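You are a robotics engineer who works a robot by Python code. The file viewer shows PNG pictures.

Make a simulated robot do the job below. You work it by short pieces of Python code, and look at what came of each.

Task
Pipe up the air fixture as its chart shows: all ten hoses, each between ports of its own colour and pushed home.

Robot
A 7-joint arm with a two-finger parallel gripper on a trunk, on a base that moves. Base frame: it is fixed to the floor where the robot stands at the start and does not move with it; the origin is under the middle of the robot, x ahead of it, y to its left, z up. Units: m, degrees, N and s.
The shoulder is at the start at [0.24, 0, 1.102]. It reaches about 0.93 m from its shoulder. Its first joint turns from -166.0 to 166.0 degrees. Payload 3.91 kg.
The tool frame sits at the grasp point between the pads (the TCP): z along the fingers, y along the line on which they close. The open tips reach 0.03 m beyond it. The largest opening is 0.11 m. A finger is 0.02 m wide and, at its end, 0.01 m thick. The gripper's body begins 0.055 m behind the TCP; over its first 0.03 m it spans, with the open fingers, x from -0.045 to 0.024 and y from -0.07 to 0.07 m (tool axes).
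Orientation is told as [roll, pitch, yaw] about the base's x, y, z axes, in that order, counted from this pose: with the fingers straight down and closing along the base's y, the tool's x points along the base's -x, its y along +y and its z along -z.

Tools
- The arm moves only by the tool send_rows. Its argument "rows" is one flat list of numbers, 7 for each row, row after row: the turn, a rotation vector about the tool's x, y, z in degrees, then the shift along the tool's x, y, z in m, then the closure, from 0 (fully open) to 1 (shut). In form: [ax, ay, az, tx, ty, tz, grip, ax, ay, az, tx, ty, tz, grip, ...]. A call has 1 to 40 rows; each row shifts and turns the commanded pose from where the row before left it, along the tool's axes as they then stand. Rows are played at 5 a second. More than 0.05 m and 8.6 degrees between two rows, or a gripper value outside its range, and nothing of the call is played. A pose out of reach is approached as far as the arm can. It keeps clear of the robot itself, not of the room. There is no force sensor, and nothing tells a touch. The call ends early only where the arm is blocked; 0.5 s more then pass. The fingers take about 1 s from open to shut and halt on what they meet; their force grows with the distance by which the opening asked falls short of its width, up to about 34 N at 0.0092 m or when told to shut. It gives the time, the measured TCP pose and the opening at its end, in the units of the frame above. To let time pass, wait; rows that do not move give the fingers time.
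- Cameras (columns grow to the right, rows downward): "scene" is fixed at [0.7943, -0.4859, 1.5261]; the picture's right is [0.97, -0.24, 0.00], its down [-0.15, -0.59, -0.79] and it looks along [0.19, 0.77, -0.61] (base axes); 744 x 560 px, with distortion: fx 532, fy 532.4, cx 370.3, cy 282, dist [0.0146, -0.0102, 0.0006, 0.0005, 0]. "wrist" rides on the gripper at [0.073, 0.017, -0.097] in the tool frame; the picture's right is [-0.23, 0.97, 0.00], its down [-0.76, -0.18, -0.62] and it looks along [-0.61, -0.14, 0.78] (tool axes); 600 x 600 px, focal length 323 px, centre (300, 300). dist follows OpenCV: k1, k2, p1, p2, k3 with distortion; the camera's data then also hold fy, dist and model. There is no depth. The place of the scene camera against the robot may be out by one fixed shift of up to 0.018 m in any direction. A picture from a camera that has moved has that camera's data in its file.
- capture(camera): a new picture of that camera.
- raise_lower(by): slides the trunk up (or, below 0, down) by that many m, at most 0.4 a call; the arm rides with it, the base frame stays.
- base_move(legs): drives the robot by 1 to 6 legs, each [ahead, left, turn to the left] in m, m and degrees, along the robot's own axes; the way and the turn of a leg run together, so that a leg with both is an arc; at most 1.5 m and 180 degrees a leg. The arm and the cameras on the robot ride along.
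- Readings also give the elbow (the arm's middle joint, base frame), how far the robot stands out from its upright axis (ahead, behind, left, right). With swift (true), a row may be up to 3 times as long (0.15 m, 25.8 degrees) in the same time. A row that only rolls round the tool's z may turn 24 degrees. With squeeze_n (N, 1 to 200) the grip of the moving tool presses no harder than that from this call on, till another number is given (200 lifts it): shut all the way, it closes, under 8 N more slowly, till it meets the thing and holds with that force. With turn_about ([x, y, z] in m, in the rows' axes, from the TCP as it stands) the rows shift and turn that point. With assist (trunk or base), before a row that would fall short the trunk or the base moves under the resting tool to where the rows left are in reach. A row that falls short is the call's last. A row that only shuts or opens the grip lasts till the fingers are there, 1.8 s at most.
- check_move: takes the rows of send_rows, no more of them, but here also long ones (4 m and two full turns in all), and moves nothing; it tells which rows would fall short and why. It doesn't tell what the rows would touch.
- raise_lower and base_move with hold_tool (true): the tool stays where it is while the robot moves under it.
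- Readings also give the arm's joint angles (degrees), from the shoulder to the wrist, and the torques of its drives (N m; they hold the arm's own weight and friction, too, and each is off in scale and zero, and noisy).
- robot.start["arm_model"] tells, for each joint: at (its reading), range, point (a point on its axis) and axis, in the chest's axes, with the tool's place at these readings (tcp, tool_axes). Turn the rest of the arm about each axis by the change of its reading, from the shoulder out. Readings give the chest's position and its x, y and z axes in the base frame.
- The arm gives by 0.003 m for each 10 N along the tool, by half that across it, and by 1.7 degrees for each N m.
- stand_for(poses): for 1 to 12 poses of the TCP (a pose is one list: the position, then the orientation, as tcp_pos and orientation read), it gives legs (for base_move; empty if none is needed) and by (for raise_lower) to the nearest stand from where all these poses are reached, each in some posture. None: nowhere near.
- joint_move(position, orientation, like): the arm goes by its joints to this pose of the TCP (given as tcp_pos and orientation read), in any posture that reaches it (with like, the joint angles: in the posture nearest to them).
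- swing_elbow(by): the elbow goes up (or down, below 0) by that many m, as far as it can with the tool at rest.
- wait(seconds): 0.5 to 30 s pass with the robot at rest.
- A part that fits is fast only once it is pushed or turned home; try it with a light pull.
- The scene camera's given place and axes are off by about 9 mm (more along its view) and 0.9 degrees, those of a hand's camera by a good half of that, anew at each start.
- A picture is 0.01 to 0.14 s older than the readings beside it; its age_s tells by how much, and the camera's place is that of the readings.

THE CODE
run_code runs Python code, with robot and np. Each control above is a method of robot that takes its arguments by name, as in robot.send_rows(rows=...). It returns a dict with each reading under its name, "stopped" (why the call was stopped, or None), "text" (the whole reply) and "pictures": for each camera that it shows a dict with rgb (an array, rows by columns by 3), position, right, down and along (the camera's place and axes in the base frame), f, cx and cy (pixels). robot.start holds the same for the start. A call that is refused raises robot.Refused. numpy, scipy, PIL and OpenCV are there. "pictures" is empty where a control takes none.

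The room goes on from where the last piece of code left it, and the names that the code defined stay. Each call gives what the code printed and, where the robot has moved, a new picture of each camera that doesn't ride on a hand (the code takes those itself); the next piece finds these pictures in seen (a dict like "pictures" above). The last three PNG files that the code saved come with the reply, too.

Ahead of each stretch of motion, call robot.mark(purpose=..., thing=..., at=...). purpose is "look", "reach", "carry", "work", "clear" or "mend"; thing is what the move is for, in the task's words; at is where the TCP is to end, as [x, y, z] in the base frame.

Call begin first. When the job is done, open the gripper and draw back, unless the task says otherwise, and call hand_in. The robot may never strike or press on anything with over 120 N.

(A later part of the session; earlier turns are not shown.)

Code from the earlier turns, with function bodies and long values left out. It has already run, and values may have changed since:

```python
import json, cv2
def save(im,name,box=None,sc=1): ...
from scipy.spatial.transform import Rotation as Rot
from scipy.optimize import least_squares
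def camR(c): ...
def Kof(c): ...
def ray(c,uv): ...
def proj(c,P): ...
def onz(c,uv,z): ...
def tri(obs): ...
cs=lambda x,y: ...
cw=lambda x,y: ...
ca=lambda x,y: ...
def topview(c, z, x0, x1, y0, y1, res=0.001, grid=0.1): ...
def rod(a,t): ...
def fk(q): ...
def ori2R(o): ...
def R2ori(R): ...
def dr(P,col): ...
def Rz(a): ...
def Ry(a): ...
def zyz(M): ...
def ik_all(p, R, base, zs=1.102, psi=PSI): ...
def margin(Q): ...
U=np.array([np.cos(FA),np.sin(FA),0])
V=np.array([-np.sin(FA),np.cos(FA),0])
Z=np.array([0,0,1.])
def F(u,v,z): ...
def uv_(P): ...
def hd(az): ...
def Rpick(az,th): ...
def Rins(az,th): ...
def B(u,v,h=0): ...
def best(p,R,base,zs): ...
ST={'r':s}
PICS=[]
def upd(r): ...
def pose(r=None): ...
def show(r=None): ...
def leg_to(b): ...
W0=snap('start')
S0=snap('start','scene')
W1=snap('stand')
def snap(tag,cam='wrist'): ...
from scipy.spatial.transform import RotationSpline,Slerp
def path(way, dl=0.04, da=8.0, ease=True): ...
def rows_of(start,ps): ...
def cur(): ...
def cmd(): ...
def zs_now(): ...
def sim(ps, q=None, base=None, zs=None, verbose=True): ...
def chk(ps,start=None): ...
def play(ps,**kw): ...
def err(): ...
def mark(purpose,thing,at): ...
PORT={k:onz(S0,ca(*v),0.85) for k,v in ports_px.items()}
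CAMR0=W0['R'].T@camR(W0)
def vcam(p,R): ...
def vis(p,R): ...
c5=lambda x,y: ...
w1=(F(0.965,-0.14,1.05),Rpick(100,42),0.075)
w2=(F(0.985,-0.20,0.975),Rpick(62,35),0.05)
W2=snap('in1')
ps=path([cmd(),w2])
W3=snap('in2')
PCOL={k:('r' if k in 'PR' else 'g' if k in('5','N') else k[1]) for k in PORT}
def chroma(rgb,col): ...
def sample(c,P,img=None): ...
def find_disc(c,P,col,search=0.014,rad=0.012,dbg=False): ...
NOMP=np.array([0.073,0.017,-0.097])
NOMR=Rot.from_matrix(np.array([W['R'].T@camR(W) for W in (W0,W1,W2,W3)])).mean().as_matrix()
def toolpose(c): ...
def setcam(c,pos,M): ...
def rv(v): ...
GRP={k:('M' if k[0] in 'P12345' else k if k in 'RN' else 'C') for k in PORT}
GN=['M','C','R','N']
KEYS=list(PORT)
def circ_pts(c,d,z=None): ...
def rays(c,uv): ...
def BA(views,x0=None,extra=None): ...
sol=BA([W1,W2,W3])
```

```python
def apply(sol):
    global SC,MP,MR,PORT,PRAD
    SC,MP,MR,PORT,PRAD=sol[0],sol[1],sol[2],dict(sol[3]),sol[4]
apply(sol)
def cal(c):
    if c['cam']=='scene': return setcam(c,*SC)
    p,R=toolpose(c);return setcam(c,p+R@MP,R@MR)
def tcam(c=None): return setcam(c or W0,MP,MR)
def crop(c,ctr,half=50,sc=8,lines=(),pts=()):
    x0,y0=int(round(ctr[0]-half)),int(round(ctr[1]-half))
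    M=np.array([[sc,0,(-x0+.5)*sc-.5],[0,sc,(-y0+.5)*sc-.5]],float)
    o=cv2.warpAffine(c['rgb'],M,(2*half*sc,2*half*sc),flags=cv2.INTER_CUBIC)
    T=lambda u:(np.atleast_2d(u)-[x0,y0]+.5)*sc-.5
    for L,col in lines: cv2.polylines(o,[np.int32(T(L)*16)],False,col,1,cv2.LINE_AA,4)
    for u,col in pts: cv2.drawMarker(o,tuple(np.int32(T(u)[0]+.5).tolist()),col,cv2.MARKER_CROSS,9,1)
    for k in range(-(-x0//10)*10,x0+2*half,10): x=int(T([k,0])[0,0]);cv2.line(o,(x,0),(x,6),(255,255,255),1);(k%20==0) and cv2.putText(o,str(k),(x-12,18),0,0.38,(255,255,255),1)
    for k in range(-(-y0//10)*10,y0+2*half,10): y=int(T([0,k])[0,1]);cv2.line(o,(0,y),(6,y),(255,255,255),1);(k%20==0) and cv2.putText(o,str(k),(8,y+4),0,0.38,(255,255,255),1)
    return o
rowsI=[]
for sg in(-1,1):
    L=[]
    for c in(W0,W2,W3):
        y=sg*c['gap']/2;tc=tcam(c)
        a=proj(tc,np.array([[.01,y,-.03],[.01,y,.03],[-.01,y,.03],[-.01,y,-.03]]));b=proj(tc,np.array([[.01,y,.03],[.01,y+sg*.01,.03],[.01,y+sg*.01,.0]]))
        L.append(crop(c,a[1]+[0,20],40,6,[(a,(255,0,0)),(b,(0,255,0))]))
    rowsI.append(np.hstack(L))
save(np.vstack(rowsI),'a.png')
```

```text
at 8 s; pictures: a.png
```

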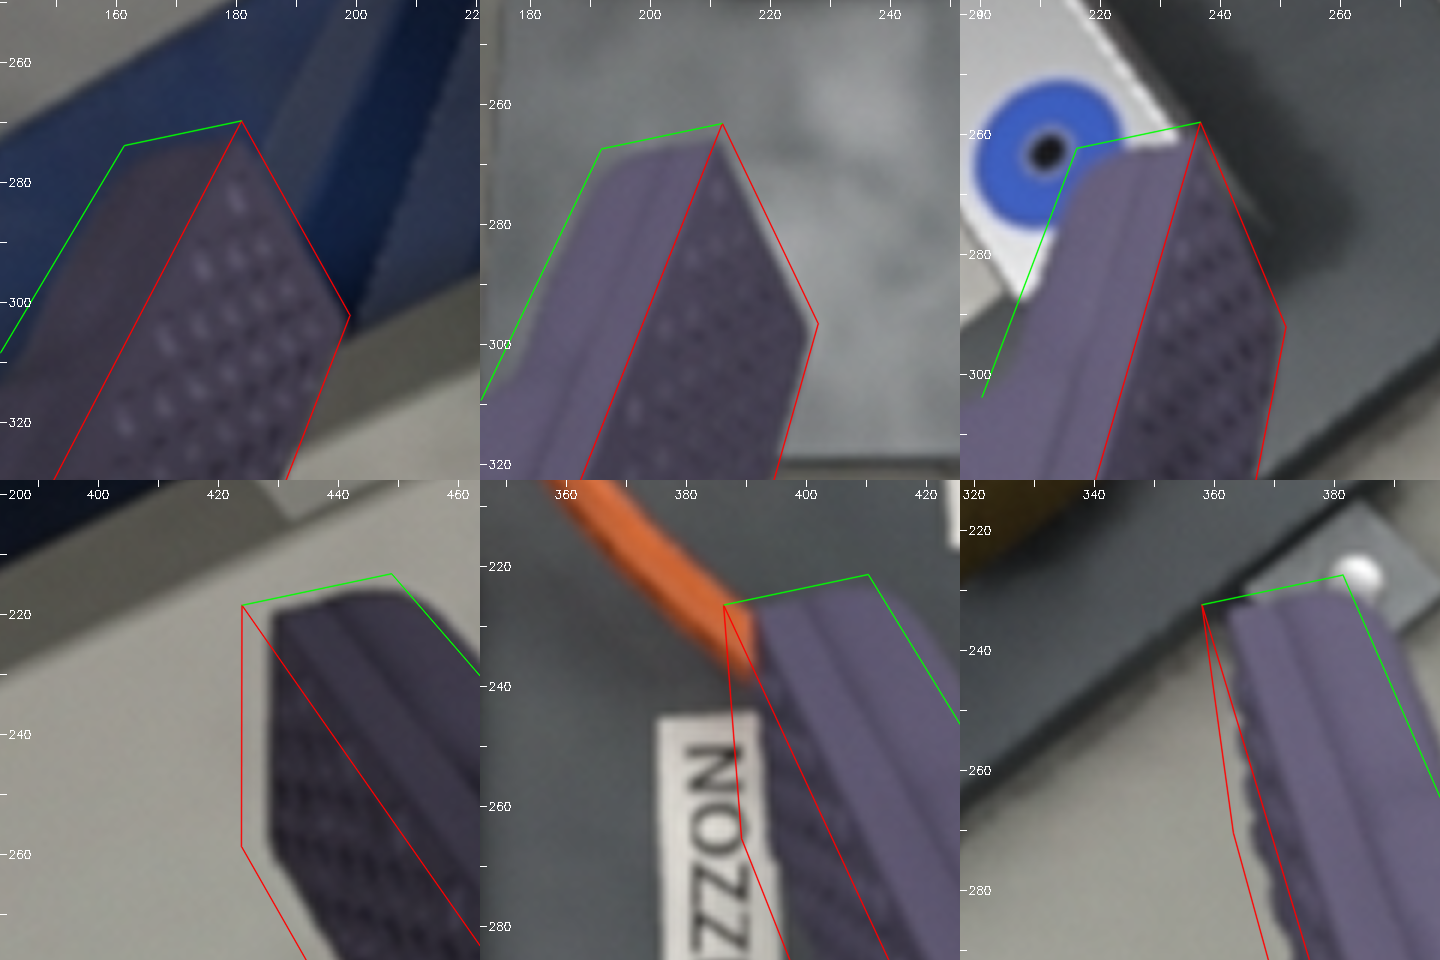

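```python
FOBS=[(-1,.1102,1,(180.7,273.2)),(-1,.1102,-1,(198.8,303.0)),(-1,.0791,1,(211.0,266.0)),(-1,.0791,-1,(226.7,297.3)),(-1,.0551,1,(235.7,261.2)),(1,.1102,1,(429.0,219.8)),(1,.1102,-1,(428.5,259.3)),(1,.0791,1,(391.3,227.8)),(1,.0551,1,(362.5,233.8))]
def fingerfit(mp,mR):
    def r(x):
        o=[(x[0]-.01)/.0007,(x[1]-.03)/.001,x[2]/.0007]
        for sg,g,sx,u in FOBS:
            q=(np.array([sx*x[0],sg*(g/2+x[2]),x[1]])-mp)@mR;o+=list((q[:2]/q[2]*322.9+300-u)/0.7)
        return np.array(o)
    x=np.array([.01,.03,0]);r0=r(x);J=np.array([(r(x+1e-5*e)-r0)/1e-5 for e in np.eye(3)]).T
    x=x-np.linalg.lstsq(J,r0,rcond=None)[0];return x,r(x)
def extra(sc,mp,mR,PP,cams): return fingerfit(mp,mR)[1]
sol=BA([W1,W2,W3],extra=extra);apply(sol);print(fingerfit(MP,MR))
for k in('1b','4b','1y','Db','Dy','Cb','Ab','N'): print(k,uv_(PORT[k]))
from scipy.special import ndtr
from scipy.spatial import ConvexHull
DIM=dict(pin=0.011,rp=0.0025,nut=0.009,rn=0.007,L=0.034,rs=0.006,rh=0.0023)
_t=np.linspace(0,2*np.pi,16,endpoint=False)
def parts(O,a,D=None,hose=0.008):
    D=D or DIM;e1=np.cross(a,[0.3,0.5,0.81]);e1/=np.linalg.norm(e1);e2=np.cross(a,e1);ring=np.outer(np.cos(_t),e1)+np.outer(np.sin(_t),e2)
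    mk=lambda pr:np.vstack([O+s_*a+r_*ring for s_,r_ in pr])
    rp,rs,L=D['rp'],D['rs'],D['L']
    return [('pin',mk([(0,rp),(D['pin']-rp,rp),(D['pin']-.5*rp,.866*rp),(D['pin']-.13*rp,.5*rp),(D['pin'],.05*rp)])),('nut',mk([(0,D['rn']),(-D['nut'],D['rn'])])),
            ('slv',mk([(-D['nut'],rs),(-L+0.007,rs),(-L+0.002,rs*.68),(-L,D['rh'])])),('hose',mk([(-L,D['rh']),(-L-hose,D['rh'])]))]
def pj(c,P):
    if 'dist' in c: return proj(c,P)
    q=(P-c['position'])@camR(c);return q[...,:2]/q[...,2:]*c['f']+[c['cx'],c['cy']]
def sdist(u,pix):
    eq=ConvexHull(u).equations;return (pix@eq[:,:2].T+eq[:,2]).max(1)
OFF=np.array([0.,0.])
def cover(c,O,a,pix,D=None,sig=0.9):
    pp=parts(O,a,D);front=(c['position']-O+a*0.005)@a>0
    cov={n:ndtr(-sdist(pj(c,P),pix)/sig) for n,P in pp}
    order=['hose','slv','nut','pin'] if (c['position']-O)@a>0 else ['pin','nut','slv','hose']
    A={}
    for n in order:
        for m in A: A[m]=A[m]*(1-cov[n])
        A[n]=cov[n]
    return np.c_[A['pin'],A['nut'],A['slv']+A['hose']]
def feat(rgb):
    f=rgb.astype(np.float32);s_=f.sum(-1)+30
    return np.stack([(f[...,0]-f[...,1])/s_*1.5,(f[...,1]-f[...,2])/s_,np.log(s_)*0.06],-1)
def roi(c,O,a,grow,maskfn=None):
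    pp=parts(O,a);us=[pj(c,P) for n,P in pp[:3]];u=np.vstack(us);lo=np.maximum(np.floor(u.min(0)-grow),0).astype(int);hi=np.minimum(np.ceil(u.max(0)+grow),[c['rgb'].shape[1]-1,c['rgb'].shape[0]-1]).astype(int)
    X,Y=np.meshgrid(np.arange(lo[0],hi[0]+1),np.arange(lo[1],hi[1]+1));pix=np.c_[X.ravel(),Y.ravel()].astype(float)
    d=np.min([sdist(x,pix) for x in us],0);pix=pix[d<grow]
    if maskfn: pix=pix[maskfn(c,pix)]
    return pix,feat(c['rgb'])[pix[:,1].astype(int),pix[:,0].astype(int)]
def imgres(c,O,a,pix,Y,D=None,sig=0.9):
    A=cover(c,O,a,pix,D,sig);A=np.c_[A,1-A.sum(1)];co=np.linalg.solve(A.T@A+1e-3*np.eye(4),A.T@Y);return (A@co-Y).ravel()
def adir(az,pt): return hd(az)*np.cos(np.radians(pt))+Z*np.sin(np.radians(pt))
def azpt(a): q=uv_(a);return np.degrees(np.arctan2(q[1],q[0])),np.degrees(np.arcsin(q[2]/np.linalg.norm(q)))
def overlay(c,O,a,half=None,size=480):
    L=[]
    for (n,P),col in zip(parts(O,a)[:3],[(255,0,0),(0,255,0),(255,0,255)]):
        u=pj(c,P);h=ConvexHull(u).vertices;L.append((u[np.r_[h,h[0]]],col))
    ctr=pj(c,O-0.01*a)
    half=half or int(min([20,30,40,60,80,120],key=lambda h:abs(h-0.036*c['f']/np.linalg.norm(O-c['position']))))
    return crop(c,ctr,half,size//(2*half),L)
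c0,c1,c3=cal(S0),cal(W1),cal(W3)
nut=tri([(c0,cs(387,325)),(c1,c5(678,1042)),(c3,(342.2,332.5))]);tail=tri([(c0,cs(370,375)),(c1,c5(580,970)),(c3,(341,364))]);print(uv_(nut[0]),nut[1],uv_(tail[0]),tail[1])
a=nut[0]-tail[0];print(np.linalg.norm(a));a/=np.linalg.norm(a);O=nut[0]+0.0045*a;print(azpt(a))
save(np.hstack([overlay(c,O,a) for c in(c0,c1,c3)]),'a.png')
```

```text
rms 0.6223927660809966
scene [ 3.4459  0.1192 -4.9777] [-0.4484  0.3215  0.5449] sd [2.6206 4.1318 3.6259]
mount [ 5.8013  0.5617 -0.0216] [-0.0437 -0.1615  0.3369] sd [0.6796 0.4054 0.9919] [0.1309 0.1174 0.1157]
z [0.8549 0.851  0.8003 0.8505] [    0.002      0.002  22087.1729     0.0032] rad 0.011569417916808364
(array([0.0096, 0.0291, 0.0013]), array([-0.5076, -0.8684,  1.9049, -0.3031, -0.9946, -1.1797,  0.7105,  0.6569, -0.0613,  0.3302,  0.8036,  0.4406, -0.6169, -0.3275,  0.3188, -0.2172, -0.9027,
       -0.3568,  0.2804,  0.3958,  0.2465]))
1b [0.8465 0.1299 0.8549]
4b [0.8473 0.0287 0.8549]
1y [0.8127 0.1296 0.8549]
Db [ 0.9438 -0.078   0.851 ]
Dy [ 0.9434 -0.0224  0.851 ]
Cb [1.0769 0.0521 0.851 ]
Ab [0.9408 0.2748 0.851 ]
N [ 1.0585 -0.0768  0.8505]
[ 1.0149 -0.2241  0.8394] [array([-12.6,  -9.6]), array([ 5.1, -9.7]), array([42.6, 16.5])] [ 0.998  -0.2402  0.8318] [array([-11.4,  -8.6]), array([  5.8, -10. ]), array([39.7, 16.1])]
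0.024512961774053876
(np.float64(43.76971121112927), np.float64(18.01443865762093))
at 8 s; pictures: a.png
```

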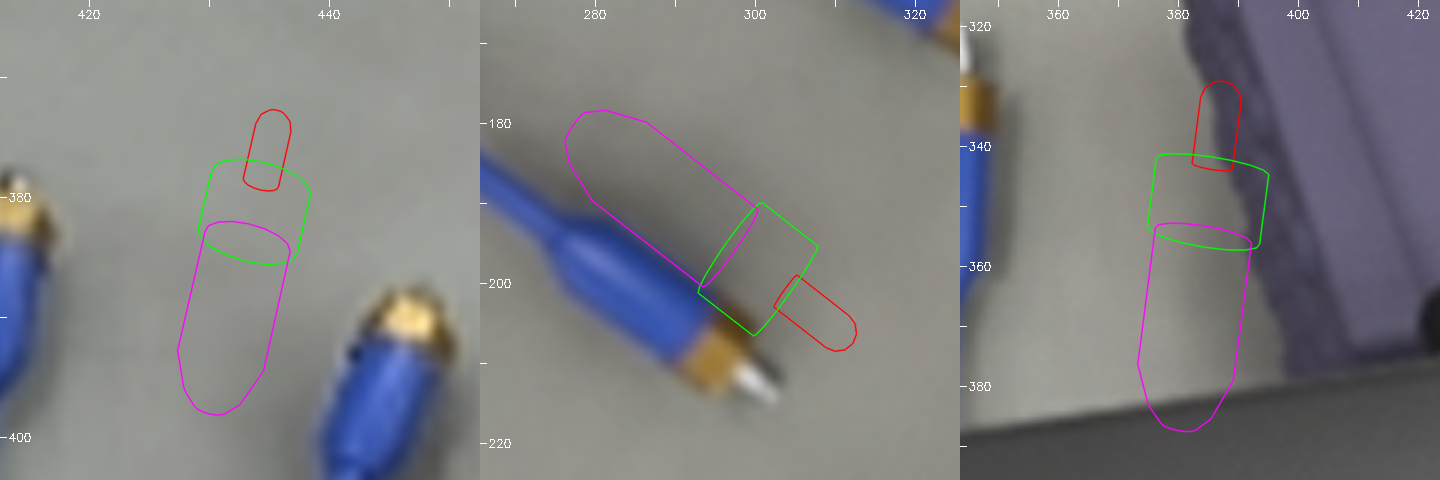

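```python
def fitplug(cs_,O,a,grow=(7,4),maskfn=None,prior=None,free_dim=False,verbose=True):
    az,pt=azpt(a);x=np.r_[O,az,pt];dk=['pin','rp','nut','rn','L','rs']
    if free_dim: x=np.r_[x,[DIM[k] for k in dk]]
    x=np.r_[x,np.zeros(2*len(cs_))];nd=len(x)-2*len(cs_)
    for gr,sig in zip(grow,(1.6,0.9)):
        RO=[roi(c,x[:3],adir(*x[3:5]),gr,maskfn) for c in cs_]
        def res(x):
            D=dict(DIM,**dict(zip(dk,x[5:11]))) if free_dim else DIM;o=[]
            for j,(c,(pix,Y)) in enumerate(zip(cs_,RO)):
                sh=x[nd+2*j:nd+2*j+2];o.append(imgres(c,x[:3],adir(*x[3:5]),pix+sh,Y,D,sig*(0.8 if c['cam']=='scene' else 1))/0.06)
                o.append(sh/(0.0007*c['f']/np.linalg.norm(x[:3]-c['position'])))
            if prior: o.append(prior(x))
            return np.concatenate(o)
        scl=np.r_[[.001]*3,2,2,[.001]*(nd-5),[1]*(2*len(cs_))];x0=x.copy()
        f=least_squares(lambda y:res(x0+(y-1)*scl),np.ones(len(x)),diff_step=0.02,max_nfev=25,ftol=1e-4);x=x0+(f.x-1)*scl
    sd=np.sqrt(np.diag(np.linalg.pinv(f.jac.T@f.jac)))*scl
    if verbose: print('O',uv_(x[:3]),'az,pitch',x[3:5].round(1),'sd',(sd[:3]*1000).round(1),sd[3:5].round(1),'dims',(x[5:nd]*1000).round(1),'shift',x[nd:].round(1))
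    return x[:3],adir(*x[3:5])
def guess(c,nutpx,tailpx,z=0.817):
    n=onz(c,nutpx,z);t=onz(c,tailpx,z);a=(n-t)/np.linalg.norm(n-t);return n+0.0045*a,a
c2=cal(W2)
PL={}
T=[]
for name,(n,t),cc in [('B1u',(cs(387,325),cs(370,375)),[c0,c1]),('B1l',(cs(254,292),cs(246,345)),[c0,c1,c3]),('B2a',(cs(90,480),cs(160,488)),[c0,c1,cal(W0)]),('B2b',(cs(92,561),cs(165,547)),[c0,c1,cal(W0)]),('Y1a',(cs(600,232),cs(612,282)),[c0,c1,c3]),('Y1b',(cs(687,237),cs(691,290)),[c0,c1,c3]),('Y2a',(cs(462,153),cs(525,167)),[c0,c1,c3]),('Y2b',(cs(468,96),cs(530,108)),[c0,c1,c3])]:
    O,a=guess(c0,n,t);print(name,end=' ');PL[name]=fitplug(cc,O,a,free_dim=True)
    if name in('B1u','B1l','B2a','Y1b'): T.append(np.hstack([overlay(c,*PL[name],size=240) for c in (cc+cc)[:3]]))
save(np.vstack(T),'a.png')
```

```text
B1u O [ 1.0382 -0.233   0.81  ] az,pitch [38.7 -0.3] sd [0.4 0.5 1. ] [0.4 1. ] dims [19.1 13.8  7.3  5.9 32.1  6. ] shift [ 0.4 -0.   0.2 -0.1]
B1l O [ 1.0009 -0.1867  0.8083] az,pitch [49.   4.8] sd [0.3 0.4 1. ] [0.2 0.8] dims [-2.   6.2  7.3  4.  32.2  6. ] shift [ 0.3  0.1  0.9  0.1  0.5 -0.4]
B2a O [ 0.8856 -0.2365  0.8112] az,pitch [141.2  -0.9] sd [0.5 0.4 0.8] [0.2 0.5] dims [ 5.8  7.   8.8  6.1 33.3  5.7] shift [ 0.5 -0.3 -1.7  0.9  1.3 -0.9]
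B2b O [ 0.865  -0.2691  0.8122] az,pitch [161.4   0.2] sd [0.5 0.3 0.7] [0.2 0.5] dims [ 4.   7.  10.8  6.1 35.4  5.7] shift [ 0.5 -0.9 -1.   1.   0.4 -1.5]
Y1a O [ 1.1539 -0.2349  0.8082] az,pitch [61.2  4.2] sd [0.4 0.5 0.8] [0.6 1.2] dims [-8.9 24.2  6.4  5.7 32.1  6. ] shift [ 0.6  0.3  1.  -0.   0.9  0.1]
Y1b O [ 1.1857 -0.2567  0.8062] az,pitch [54.2  4.7] sd [0.3 0.4 0.5] [0.6 1.1] dims [27.1  7.8  6.2  5.7 32.2  6. ] shift [ 0.8  0.5  1.2 -0.2  0.5 -0.2]
Y2a O [ 1.1269 -0.1646  0.8099] az,pitch [131.8   2. ] sd [0.6 0.6 1.1] [0.6 1. ] dims [ 9.8  2.6  6.7  5.4 31.8  5.6] shift [-0.2 -0.2  0.  -0.   1.1  0.6]
Y2b O [ 1.1534 -0.1361  0.8098] az,pitch [132.2   2.5] sd [0.8 0.9 1.4] [0.7 1. ] dims [ 9.3  1.7  6.5  5.5 31.3  5.6] shift [-0.1 -0.1  0.3 -0.2  0.9  0.4]
at 8 s; pictures: a.png
```

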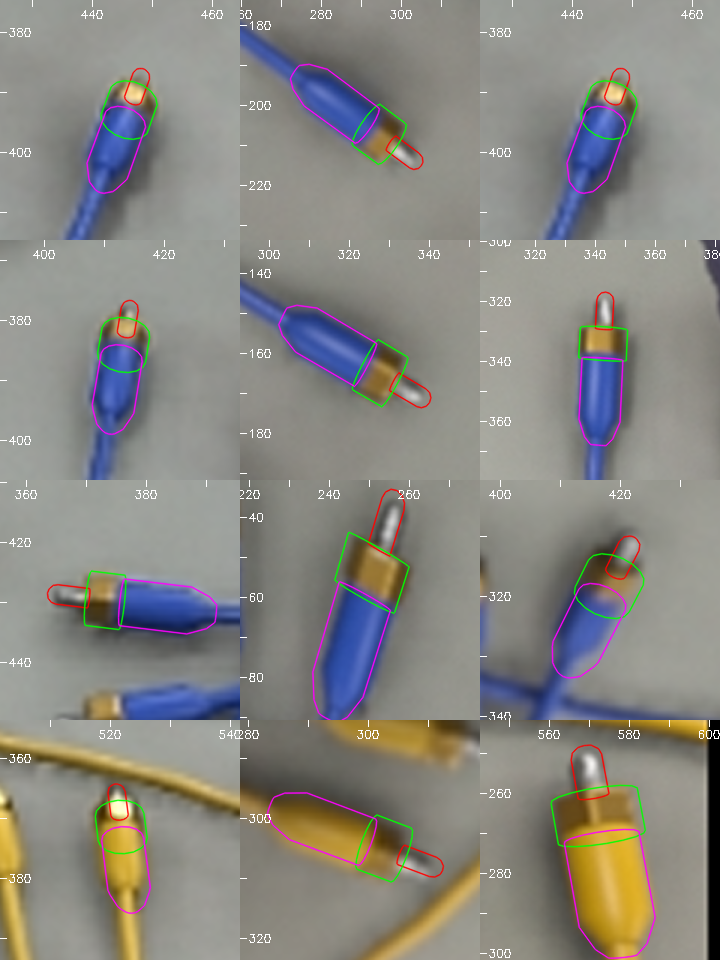

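```python
DIM.update(pin=0.010,nut=0.008,rn=0.0066,L=0.032,rs=0.0058)
ZT=0.803
def grasp_pose(O,az,th=35,clear=0.001,ahead=None,zt=None):
    t=np.radians(th);R=Rpick(az,th);a=hd(az)
    nA=-0.0096*np.cos(t)-0.0295*np.sin(t);aB=0.0096*np.sin(t)+0.0295*np.cos(t)
    p=O-a*(aB+(0.0048 if ahead is None else ahead));p[2]=(zt or ZT)+clear-nA
    return p,R
O,a=PL['B1u'];pg,Rg=grasp_pose(O,38.7)
pre=(pg-0.04*Rg[:,2]+0.012*Z,Rg,0.024)
ps=path([cmd(),pre]);sim(ps)
mark('reach','blue hose',pre[0])
r=play(ps);show();print(err())
def snapw(tag):
    c=snap(tag);c['cmd']=ST['cmd'][:2] if ST.get('cmd') else None;return c
W4=snapw('pre');S4=snap('pre','scene');save(W4['rgb'],'a.png',None,1.5);c4=cal(W4)
save(overlay(c4,O,a,size=720),'b.png');print(r['joint torques'])
```

```text
sim ok n 5 q [ 100.   93. -112.  122.  -59.   20.  -47.] min margin 25 min elbow z 1.11
t 9.4 uvz [ 0.9857 -0.2763  0.8641] ori [0.3, 55.0, -124.6] gap 0.0241 q [100.7, 92.8, -111.5, 122.2, -59.9, 20.9, -47.0] elbow [ 0.5305 -0.4803  1.1072] base [0.3413, -0.0253, 16.7] chest z 1.1034 stopped None
(array([-0.0044, -1.2184,  0.3726]), array([ 0.0277,  0.0006, -0.2294]))
[-0.61, 18.52, 6.76, 1.46, -0.09, -0.64, 0.09]
at 9 s; pictures: scene, a.png, b.png
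```

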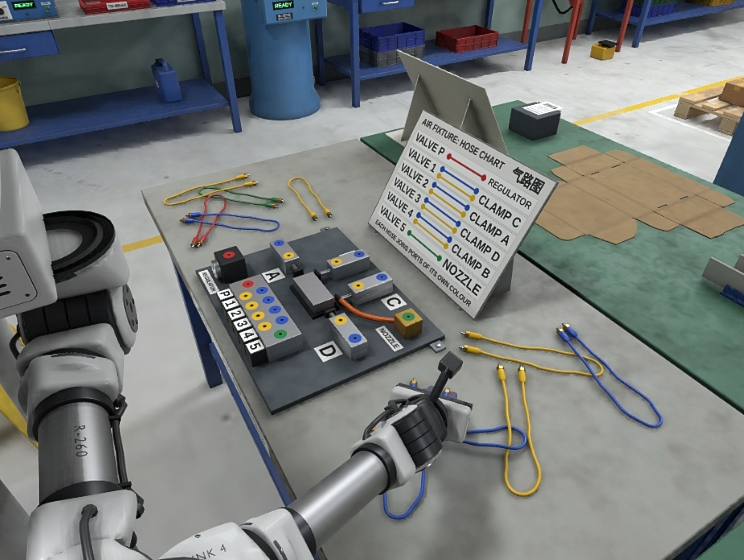

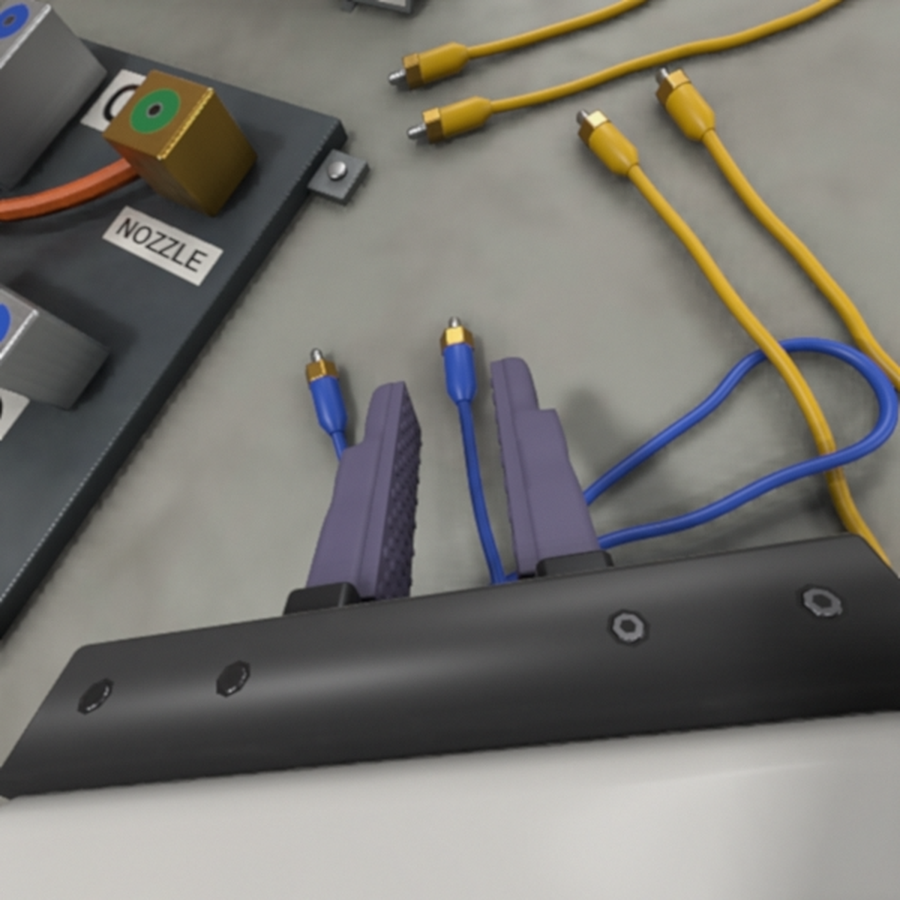

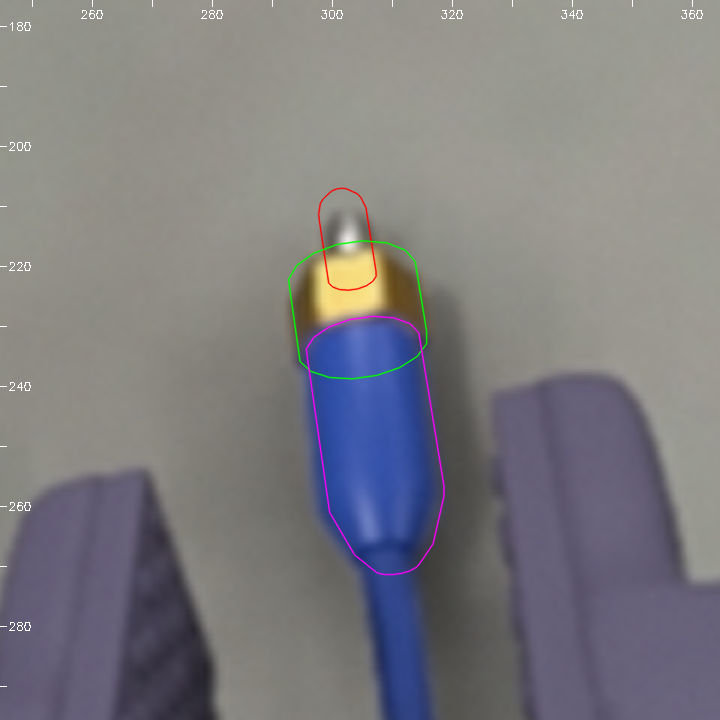

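```python
T=[overlay(c4,*PL[k],size=480) for k in('Y2a','Y2b','B1l','Y1a','Y1b','B1u')]
save(np.vstack([np.hstack(T[:3]),np.hstack(T[3:])]),'a.png')
T=[overlay(c3,*PL[k],size=480) for k in('Y2a','Y2b','B1l')]+[overlay(c1,*PL[k],size=480) for k in('B2a','B2b','B1u')]
save(np.vstack([np.hstack(T[:3]),np.hstack(T[3:])]),'b.png')
```

```text
at 9 s; pictures: a.png, b.png
```

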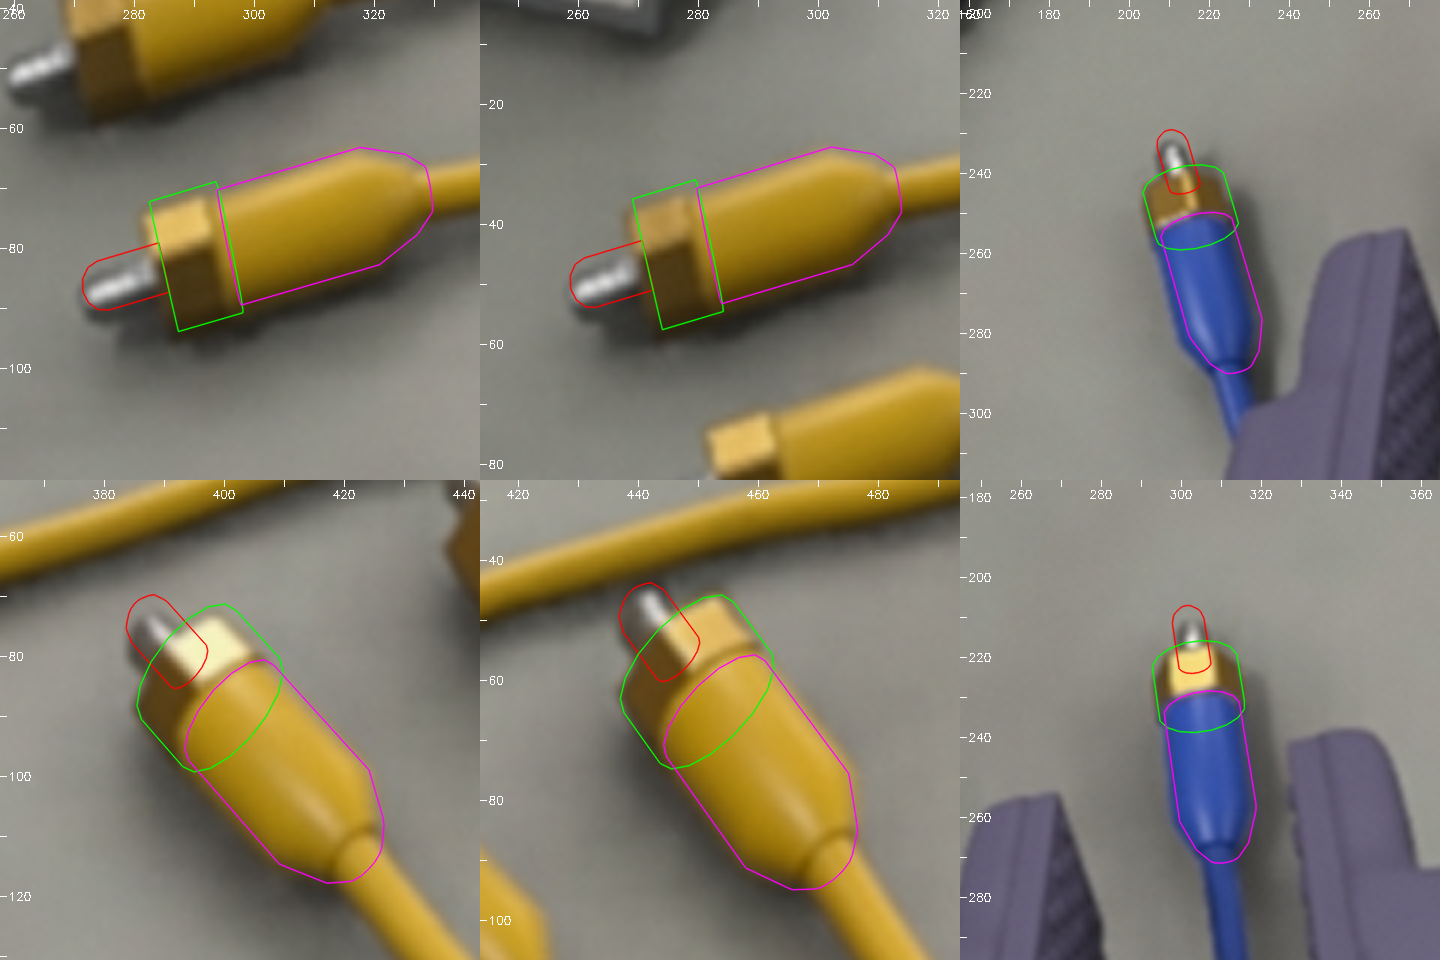

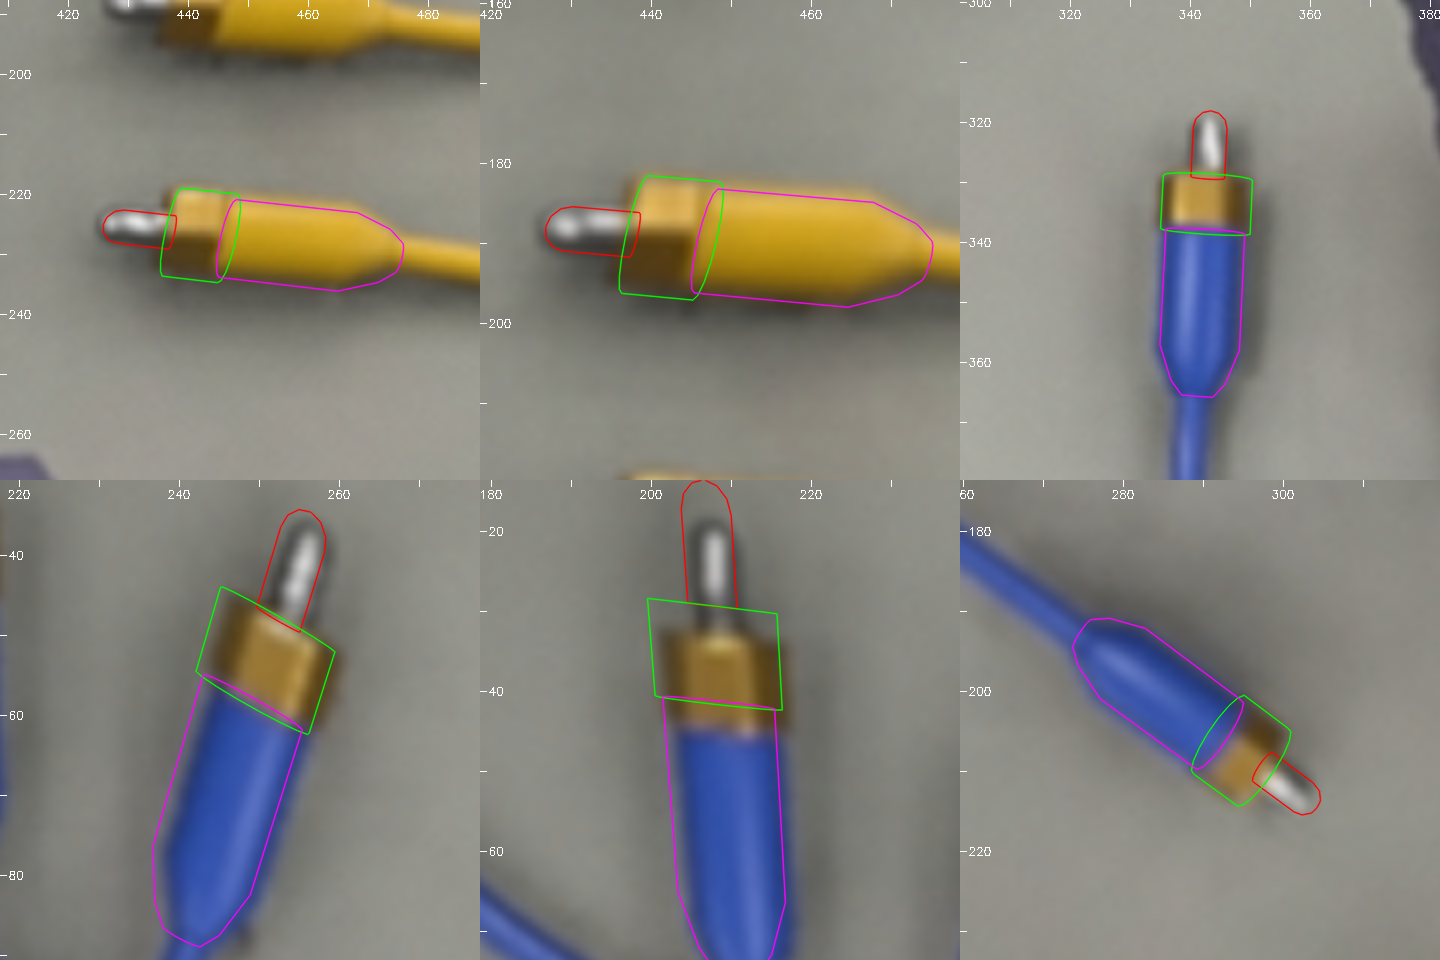

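```python
DIM.update(pin=0.010,rp=0.0023,nut=0.008,rn=0.0066,L=0.0315,rs=0.0058)
def plug2d(c,O,a,maskfn=None):
    sh=np.zeros(2)
    for gr,sig in((7,1.6),(4,0.9)):
        pix,Y=roi(c,O,a,gr+abs(sh).max(),maskfn)
        f=least_squares(lambda y:imgres(c,O,a,pix-(y-10),Y,None,sig),sh+10,diff_step=0.003);sh=f.x-10
    return pj(c,O-0.012*a)+sh
VW={'B1u':[S0,W1,W4],'B1l':[S0,W1,W3,W4],'B2a':[S0,W0,W1],'B2b':[S0,W0,W1],'Y1a':[S0,W1,W3,W4],'Y1b':[S0,W1,W3,W4],'Y2a':[S0,W1,W3,W4],'Y2b':[S0,W1,W3,W4]}
TIE={}
for k,vs in VW.items():
    print(k,end=' ');PL[k]=fitplug([cal(c) for c in vs],*PL[k])
    TIE[k]=[(c['i'],plug2d(cal(c),*PL[k])) for c in vs]
W0['obs']={};W4['obs']={}
d=find_disc(cal(W4),PORT['N'],'g',search=0.004,rad=0.0116);d['ring']=circ_pts(cal(W4),d);W4['obs']['N']=d;print(d['r'],d['rms'],uv_(d['C']))
VIEWS=[W0,W1,W2,W3,W4]
for k in TIE: TIE[k]=[(i,u,rays(PICS[i],u)[0]) for i,u in TIE[k]]
TIEP={}
def extra(sc,mp,mR,PP,cams):
    o=[fingerfit(mp,mR)[1]];C={c['i']:x for c,x in zip([S0]+VIEWS,[sc]+cams)};zz=[]
    for k,ob in TIE.items():
        A=np.zeros((3,3));b=np.zeros(3)
        for i,u,ry in ob:
            v=C[i][1]@ry;v/=np.linalg.norm(v);M=(np.eye(3)-np.outer(v,v))*(PICS[i]['f']/np.linalg.norm(PL[k][0]-C[i][0]))**2;A+=M;b+=M@C[i][0]
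        P=np.linalg.solve(A,b);TIEP[k]=P;zz.append(P[2])
        for i,u,ry in ob:
            q=(P-C[i][0])@C[i][1];o.append((q[:2]/q[2]-ry[:2])*PICS[i]['f']/0.5)
    o.append((np.array(zz)-np.mean(zz))/0.001)
    o.append([(PP['R'][2]-0.87)/0.02])
    return np.concatenate(o)
sol=BA(VIEWS,extra=extra);apply(sol);print(fingerfit(MP,MR)[0]);print(sol[6][:,:3]*1000,np.degrees(sol[6][:,3:]))
for k,P in TIEP.items(): print(k,uv_(P))
for k in('1b','4b','1y','Db','Dy','Cb','Ab','N'): print(k,uv_(PORT[k]))
```

```text
B1u O [ 1.0371 -0.2344  0.8127] az,pitch [37.4 -4.7] sd [0.4 0.4 0.5] [0.1 0.6] dims [] shift [ 0.1 -0.5 -1.2  0.3  0.2 -1. ]
B1l O [ 0.9996 -0.1885  0.8124] az,pitch [48.9  0.3] sd [0.3 0.4 0.4] [0.1 0.5] dims [] shift [ 0.3 -0.7 -0.9  0.6  0.1  1.5 -1.1 -1.5]
B2a O [ 0.8866 -0.2358  0.8065] az,pitch [141.1  -3.6] sd [0.1 0.4 0.3] [0.2 0.5] dims [] shift [ 0.3  0.5 -0.   0.3  0.4 -0.1]
B2b O [ 0.8678 -0.2697  0.8087] az,pitch [161.7  -1. ] sd [0.3 0.4 0.7] [0.2 0.4] dims [] shift [0.4 0.  0.4 0.2 0.1 0.3]
Y1a O [ 1.1541 -0.236   0.8067] az,pitch [58.6 -1.3] sd [0.4 0.4 0.5] [0.4 0.6] dims [] shift [ 0.3 -0.4  0.7 -0.1  0.9  0.5  1.5 -0.3]
Y1b O [ 1.1848 -0.2578  0.8067] az,pitch [52.2  1.3] sd [0.5 0.3 0.4] [0.3 0.5] dims [] shift [ 0.5 -0.4  0.8 -0.1  1.   0.3  1.  -0.5]
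Y2a O [ 1.1289 -0.163   0.8064] az,pitch [131.7   1.4] sd [0.4 0.4 0.3] [0.1 0.1] dims [] shift [ 0.1  0.2  1.  -0.4  0.6 -0.1  1.6 -0.2]
Y2b O [ 1.1564 -0.1334  0.805 ] az,pitch [132.1   1.9] sd [0.3 0.4 0.3] [0.3 0.3] dims [] shift [ 0.2  0.4  1.4 -0.5  0.4 -0.4  1.7  0.6]
0.01175895296140935 5.7851430296499514e-05 [ 1.0579 -0.0772  0.8505]
rms 0.5992349435261813
scene [ 2.8309 -1.2286 -4.4034] [-0.4178  0.2922  0.5578] sd [2.0778 2.1326 2.4105]
mount [5.7762 0.3798 0.0097] [-0.1168 -0.1203  0.3182] sd [0.6321 0.3467 0.8905] [0.1114 0.0943 0.0985]
z [0.8542 0.8504 0.87   0.85  ] [0.0012 0.0012 0.02   0.0013] rad 0.011609588357489289
[0.0096 0.0293 0.0014]
[[ 0.0059  0.0872  0.0134]
 [-0.0365  0.3125 -0.0257]
 [ 0.0427  0.2188 -0.3427]
 [-0.2727 -0.4592  0.2406]
 [ 0.2567 -0.1744  0.1113]] [[ 0.023  -0.0052  0.0086]
 [ 0.056   0.0078 -0.01  ]
 [-0.0499  0.0607  0.0479]
 [ 0.0022 -0.0329 -0.0286]
 [-0.0025 -0.0236 -0.008 ]]
B1u [ 1.0292 -0.24    0.8087]
B1l [ 0.9924 -0.1958  0.8077]
B2a [ 0.8957 -0.2426  0.807 ]
B2b [ 0.8788 -0.2729  0.8083]
Y1a [ 1.1475 -0.2461  0.8071]
Y1b [ 1.1768 -0.2674  0.8068]
Y2a [ 1.1356 -0.1725  0.808 ]
Y2b [ 1.1621 -0.1438  0.8079]
1b [0.8463 0.1311 0.8542]
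4b [0.8471 0.0296 0.8542]
1y [0.8124 0.1308 0.8542]
Db [ 0.9438 -0.0774  0.8504]
Dy [ 0.9434 -0.0217  0.8504]
Cb [1.0773 0.0531 0.8504]
Ab [0.9409 0.2766 0.8504]
N [ 1.0587 -0.0764  0.85  ]
at 9 s; pictures: none, as the robot has not moved
```

```python
ZT=0.8013
def lying(x): return np.array([(x[2]-(ZT+0.0063))/0.0006,x[4]/5])
PL['B1u']=fitplug([cal(c) for c in (S0,W1,W4)],*PL['B1u'],prior=lying)
O,a=fitplug([cal(W4)],*PL['B1u'],prior=lying)
O,a=PL['B1u']
pg,Rg=grasp_pose(O,azpt(a)[0],clear=0.0008)
ps=path([cmd(),(pg,Rg,0.024)],dl=0.015);sim(ps)
mark('reach','blue hose',pg)
r=play(ps);show();print(err(),r['joint torques'])
W5=snapw('at');c5_=cal(W5)
save(overlay(c5_,O,a,half=60,size=720),'b.png')
```

```text
O [ 1.0378 -0.234   0.8105] az,pitch [37.3 -3.9] sd [0.3 0.4 0.4] [0.1 0.6] dims [] shift [ 0.2 -0.1 -0.9  0.1  0.8 -0. ]
O [ 1.0377 -0.2351  0.8104] az,pitch [37.2 -5. ] sd [0.4 0.7 0.4] [0.2 1. ] dims [] shift [2.1 0.6]
sim ok n 5 q [  92.   95. -119.  119.  -59.   10.  -46.] min margin 26 min elbow z 1.11
t 10.7 uvz [ 1.0092 -0.2555  0.8273] ori [0.1, 55.0, -126.1] gap 0.0241 q [92.8, 93.2, -117.8, 119.3, -63.5, 12.2, -42.6] elbow [ 0.5788 -0.4813  1.1119] base [0.3413, -0.0253, 16.7] chest z 1.1034 stopped None
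(array([-1.2371, -0.6572,  0.4156]), array([ 0.1703,  0.0002, -0.1893])) [-0.5, 19.38, 6.66, 1.1, -0.19, -0.72, 0.16]
at 11 s; pictures: scene, b.png
```

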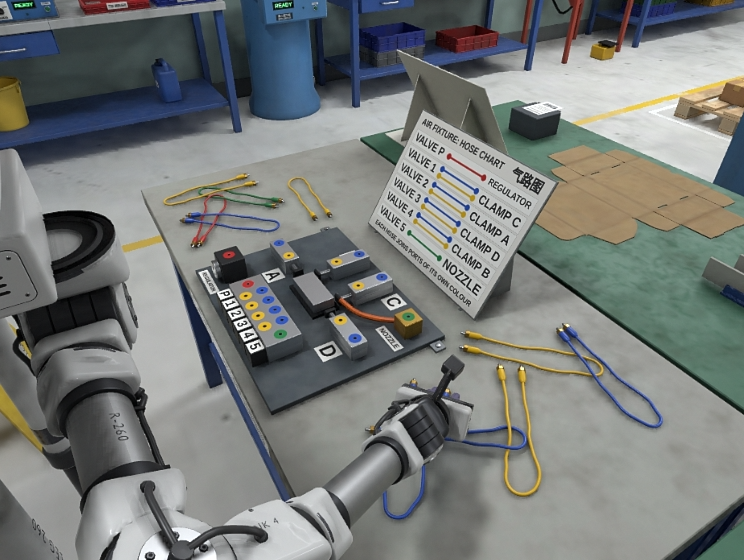

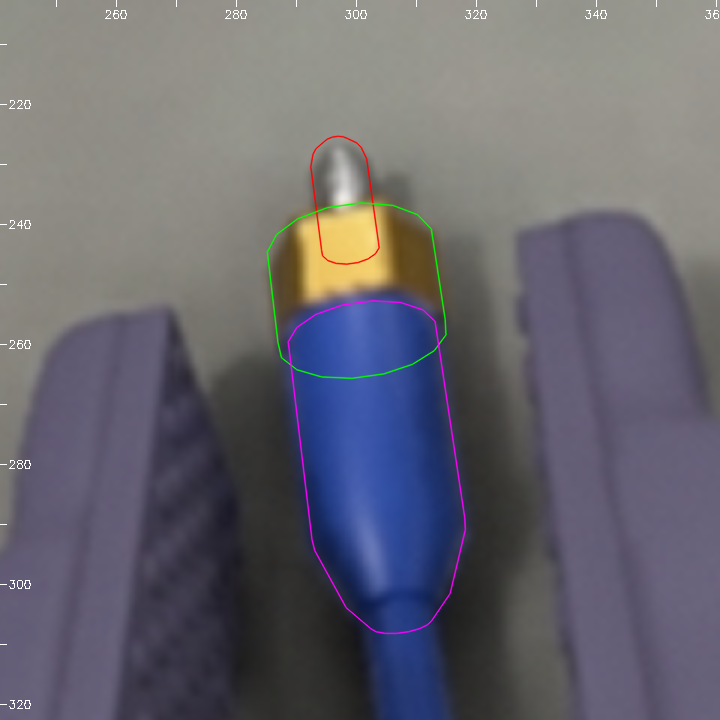

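```python
mark('reach','blue hose',pg)
r=play([(pg,Rg,0.0)]);show();print(err(),r['joint torques'])
W6=snapw('shut');c6=cal(W6)
save(np.hstack([overlay(c6,O,a,half=60,size=720),crop(W6,pj(c6,O-0.01*a),60,6)]),'b.png')
```

```text
t 11.4 uvz [ 1.0088 -0.2558  0.8271] ori [0.1, 55.1, -126.3] gap 0.0124 q [92.7, 93.7, -118.1, 119.5, -63.7, 11.6, -42.1] elbow [ 0.5783 -0.4794  1.1105] base [0.3413, -0.0253, 16.7] chest z 1.1034 stopped None
(array([-1.5413, -0.985 ,  0.2156]), array([ 0.0066,  0.1001, -0.0744])) [0.26, 18.24, 6.84, 0.95, -0.17, -0.73, 0.1]
at 11 s; pictures: scene, b.png
```

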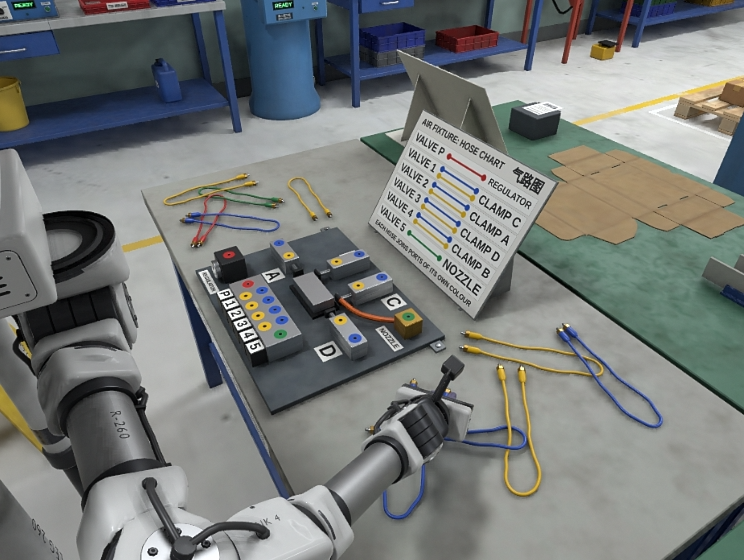

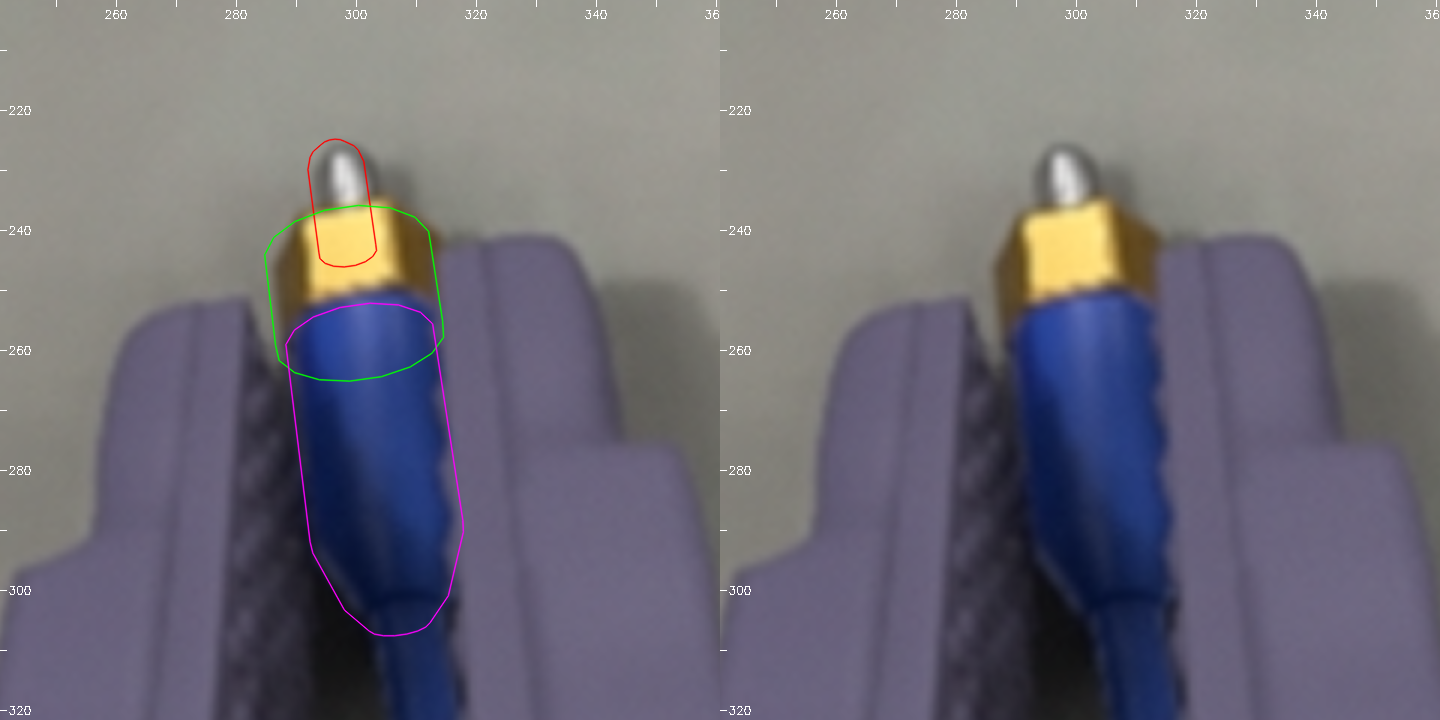

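```python
c0=cal(S0);c2=cal(W2);c3=cal(W3)
for n,px,z in [('edge',(200,310),ZT),('edge near',(314,559),ZT),('edge far',(142,191),ZT),('right end',(744,490),ZT),('right end2',(699,559),ZT),('back',(744,411),ZT),('chartL',(369,224),ZT+.003),('chartR',(474,319),ZT+.003),('plate',(272,413),0.811),('plate',(444,336),0.811),('plate',(337,227),0.811),('plate',(196,270),0.811)]:
    print(n,uv_(onz(c0,px,z)))
P,e=tri([(c0,S0['obs']['R']['uv']),(c2,(216.5,-4))]);print('R',uv_(P),e)
for z in(0.86,0.865,0.87,0.875,0.88):
    C=onz(c0,S0['obs']['R']['uv'],z);d=find_disc(c0,C,'r',search=0.003,rad=0.0116);print(z,uv_(C),d['r'])
print([round(find_disc(c0,PORT[k],PCOL[k],search=0.003,rad=0.0116)['r']*1000,2) for k in('P','1y','Ay','Ab','5','N')])
BOX=[(0.70,1.45,-0.64,0.79,ZT),(0.755,1.11,-0.135,0.32,0.811),(0.765,0.866,-0.026,0.186,0.854),(0.775,0.855,0.235,0.295,0.875),(0.925,0.957,0.204,0.293,0.8505),(0.928,0.96,-0.093,-0.006,0.8505),(1.005,1.093,0.132,0.164,0.8505),(1.005,1.093,0.037,0.069,0.8505),(1.042,1.075,-0.093,-0.06,0.85),(0.912,0.972,0.035,0.165,0.848),(0.96,1.05,-0.07,0.05,0.85)]
DONE=[]
def grid(xs,ys,zs): return np.array(np.meshgrid(xs,ys,zs)).reshape(3,-1).T
def hand_pts(g):
    g=max(g,0.0125)/2+0.0005;L=np.linspace;o={}
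    o['fing']=np.vstack([grid(L(-.0096,.0096,5),[s_*g,s_*(g+.0095)],L(.0295,.004,7)) for s_ in(1,-1)]+[grid(L(-.01,.01,4),[s_*g,s_*(g+.017)],L(.004,-.055,10)) for s_ in(1,-1)])
    o['body']=np.vstack([grid([-.024,0,.024],L(-.07,.07,15),L(-.055,-.115,6)),grid([-.045],L(-.025,.025,5),L(-.06,-.125,6))])
    o['cam']=MP+(grid([-.014,0,.014],[-.014,0,.014],[.002,-.026]))@MR.T
    t=L(0,2*np.pi,16,endpoint=False);o['wrist']=np.vstack([np.c_[r_*np.cos(t),r_*np.sin(t),z+0*t] for r_,z in[(.044,-.12),(.044,-.15),(.055,-.18),(.06,-.205),(.045,-.24)]])
    return o
UVZ=np.array([U,V,Z])
def envd(P,skip=None):
    q=P@UVZ.T;ds=[];nm=[]
    for i,(u0,u1,v0,v1,z) in enumerate(BOX):
        e=np.c_[np.maximum(u0-q[:,0],q[:,0]-u1),np.maximum(v0-q[:,1],q[:,1]-v1),q[:,2]-z];ds.append((np.linalg.norm(np.maximum(e,0),axis=1)+np.minimum(e.max(1),0)).min());nm.append('box%d'%i)
    nrm=np.array([-0.89,0,0.456]);e=np.c_[(q-[1.193,0,ZT])@nrm,np.maximum(-0.118-q[:,1],q[:,1]-0.315),q[:,2]-1.09];ds.append((np.linalg.norm(np.maximum(e,0),axis=1)+np.minimum(e.max(1),0)).min());nm.append('chart')
    for k in DONE:
        if k==skip: continue
        C=uv_(PORT[k]);e=np.c_[np.hypot(q[:,0]-C[0],q[:,1]-C[1])-0.0068,q[:,2]-C[2]-0.033];ds.append((np.linalg.norm(np.maximum(e,0),axis=1)+np.minimum(e.max(1),0)).min());nm.append(k)
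    i=int(np.argmin(ds));return ds[i],nm[i]
def clear(ps,skip=None,start=None):
    best={};prev=start
    for k,w in enumerate(ps):
        sub=[w] if prev is None else [((w[0]+prev[0])/2,Rot.from_matrix(np.array([w[1],prev[1]])).mean().as_matrix(),w[2]),w]
        prev=w
        for p,R,g in sub:
            for n,Pp in hand_pts(g).items():
                d,nm=envd(p+Pp@R.T,skip)
                if n not in best or d<best[n][0]: best[n]=(d,nm,k)
    print('clear',{n:(round(d*1000),nm,k) for n,(d,nm,k) in best.items()},'of',len(ps))
def ins_pose(port,Ot,at,az,h):
    # tool pose that puts the nut face h above the port, plug pointing straight down
    th=np.degrees(np.arctan2(at[0],at[2]));R=Rins(az,th);v=R@at;ax=np.cross(v,-Z);R=rv(ax)@R
    return PORT[port]+h*Z-R@Ot,R
pt,Rt=toolpose(W6);Ot=Rt.T@(O-pt);at=Rt.T@a;print(Ot,at,np.degrees(np.arctan2(at[0],at[2])))
Ot[1]=0;at[1]=0;at/=np.linalg.norm(at)
for az in(-45,-20,0,20):
    ph,Rh=ins_pose('Db',Ot,at,az,0.025)
    mid=Slerp([0,1],Rot.from_matrix([Rg,Rh]))
    ps=path([cmd(),(pg+0.05*Z,mid(0.08).as_matrix(),0),(F(0.97,-0.17,0.94),mid(.55).as_matrix(),0),(ph+0.03*Z,mid(.97).as_matrix(),0),(ph,Rh,0)])
    print(az,np.degrees((Rot.from_matrix(Rg.T@Rh)).magnitude()));sim(ps);clear(ps);print(chk(ps))
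```

```text
edge [0.7309 0.1975 0.8013]
edge near [ 0.7238 -0.37    0.8013]
edge far [0.7305 0.7787 0.8013]
right end [ 1.3081 -0.591   0.8013]
right end2 [ 1.1621 -0.62    0.8013]
back [ 1.4459 -0.5066  0.8013]
chartL [1.1922 0.3071 0.8043]
chartR [ 1.198  -0.107   0.8043]
plate [ 0.7611 -0.1284  0.811 ]
plate [ 1.1129 -0.1221  0.811 ]
plate [1.1112 0.3255 0.811 ]
plate [0.7592 0.3237 0.811 ]
R [0.8233 0.2608 0.868 ] [array([0.2, 0.6]), array([-0.4, -1.5])]
0.86 [0.8259 0.2749 0.86  ] 0.01249727442825668
0.865 [0.8244 0.2676 0.865 ] 0.012450763614223282
0.87 [0.8229 0.2603 0.87  ] 0.01241200772527553
0.875 [0.8214 0.253  0.875 ] 0.012370346357955081
0.88 [0.8199 0.2457 0.88  ] 0.012323098752715053
Traceback (most recent call last):
  File "code23", line 8, in <module>
    print([round(find_disc(c0,PORT[k],PCOL[k],search=0.003,rad=0.0116)['r']*1000,2) for k in('P','1y','Ay','Ab','5','N')])
                 ~~~~~~~~~~~~~~~~~~~~~~~~~~~~~~~~~~~~~~~~~~~~~~~~~~~~~^^^^^
TypeError: 'NoneType' object is not subscriptable
at 11 s; pictures: none, as the robot has not moved
```

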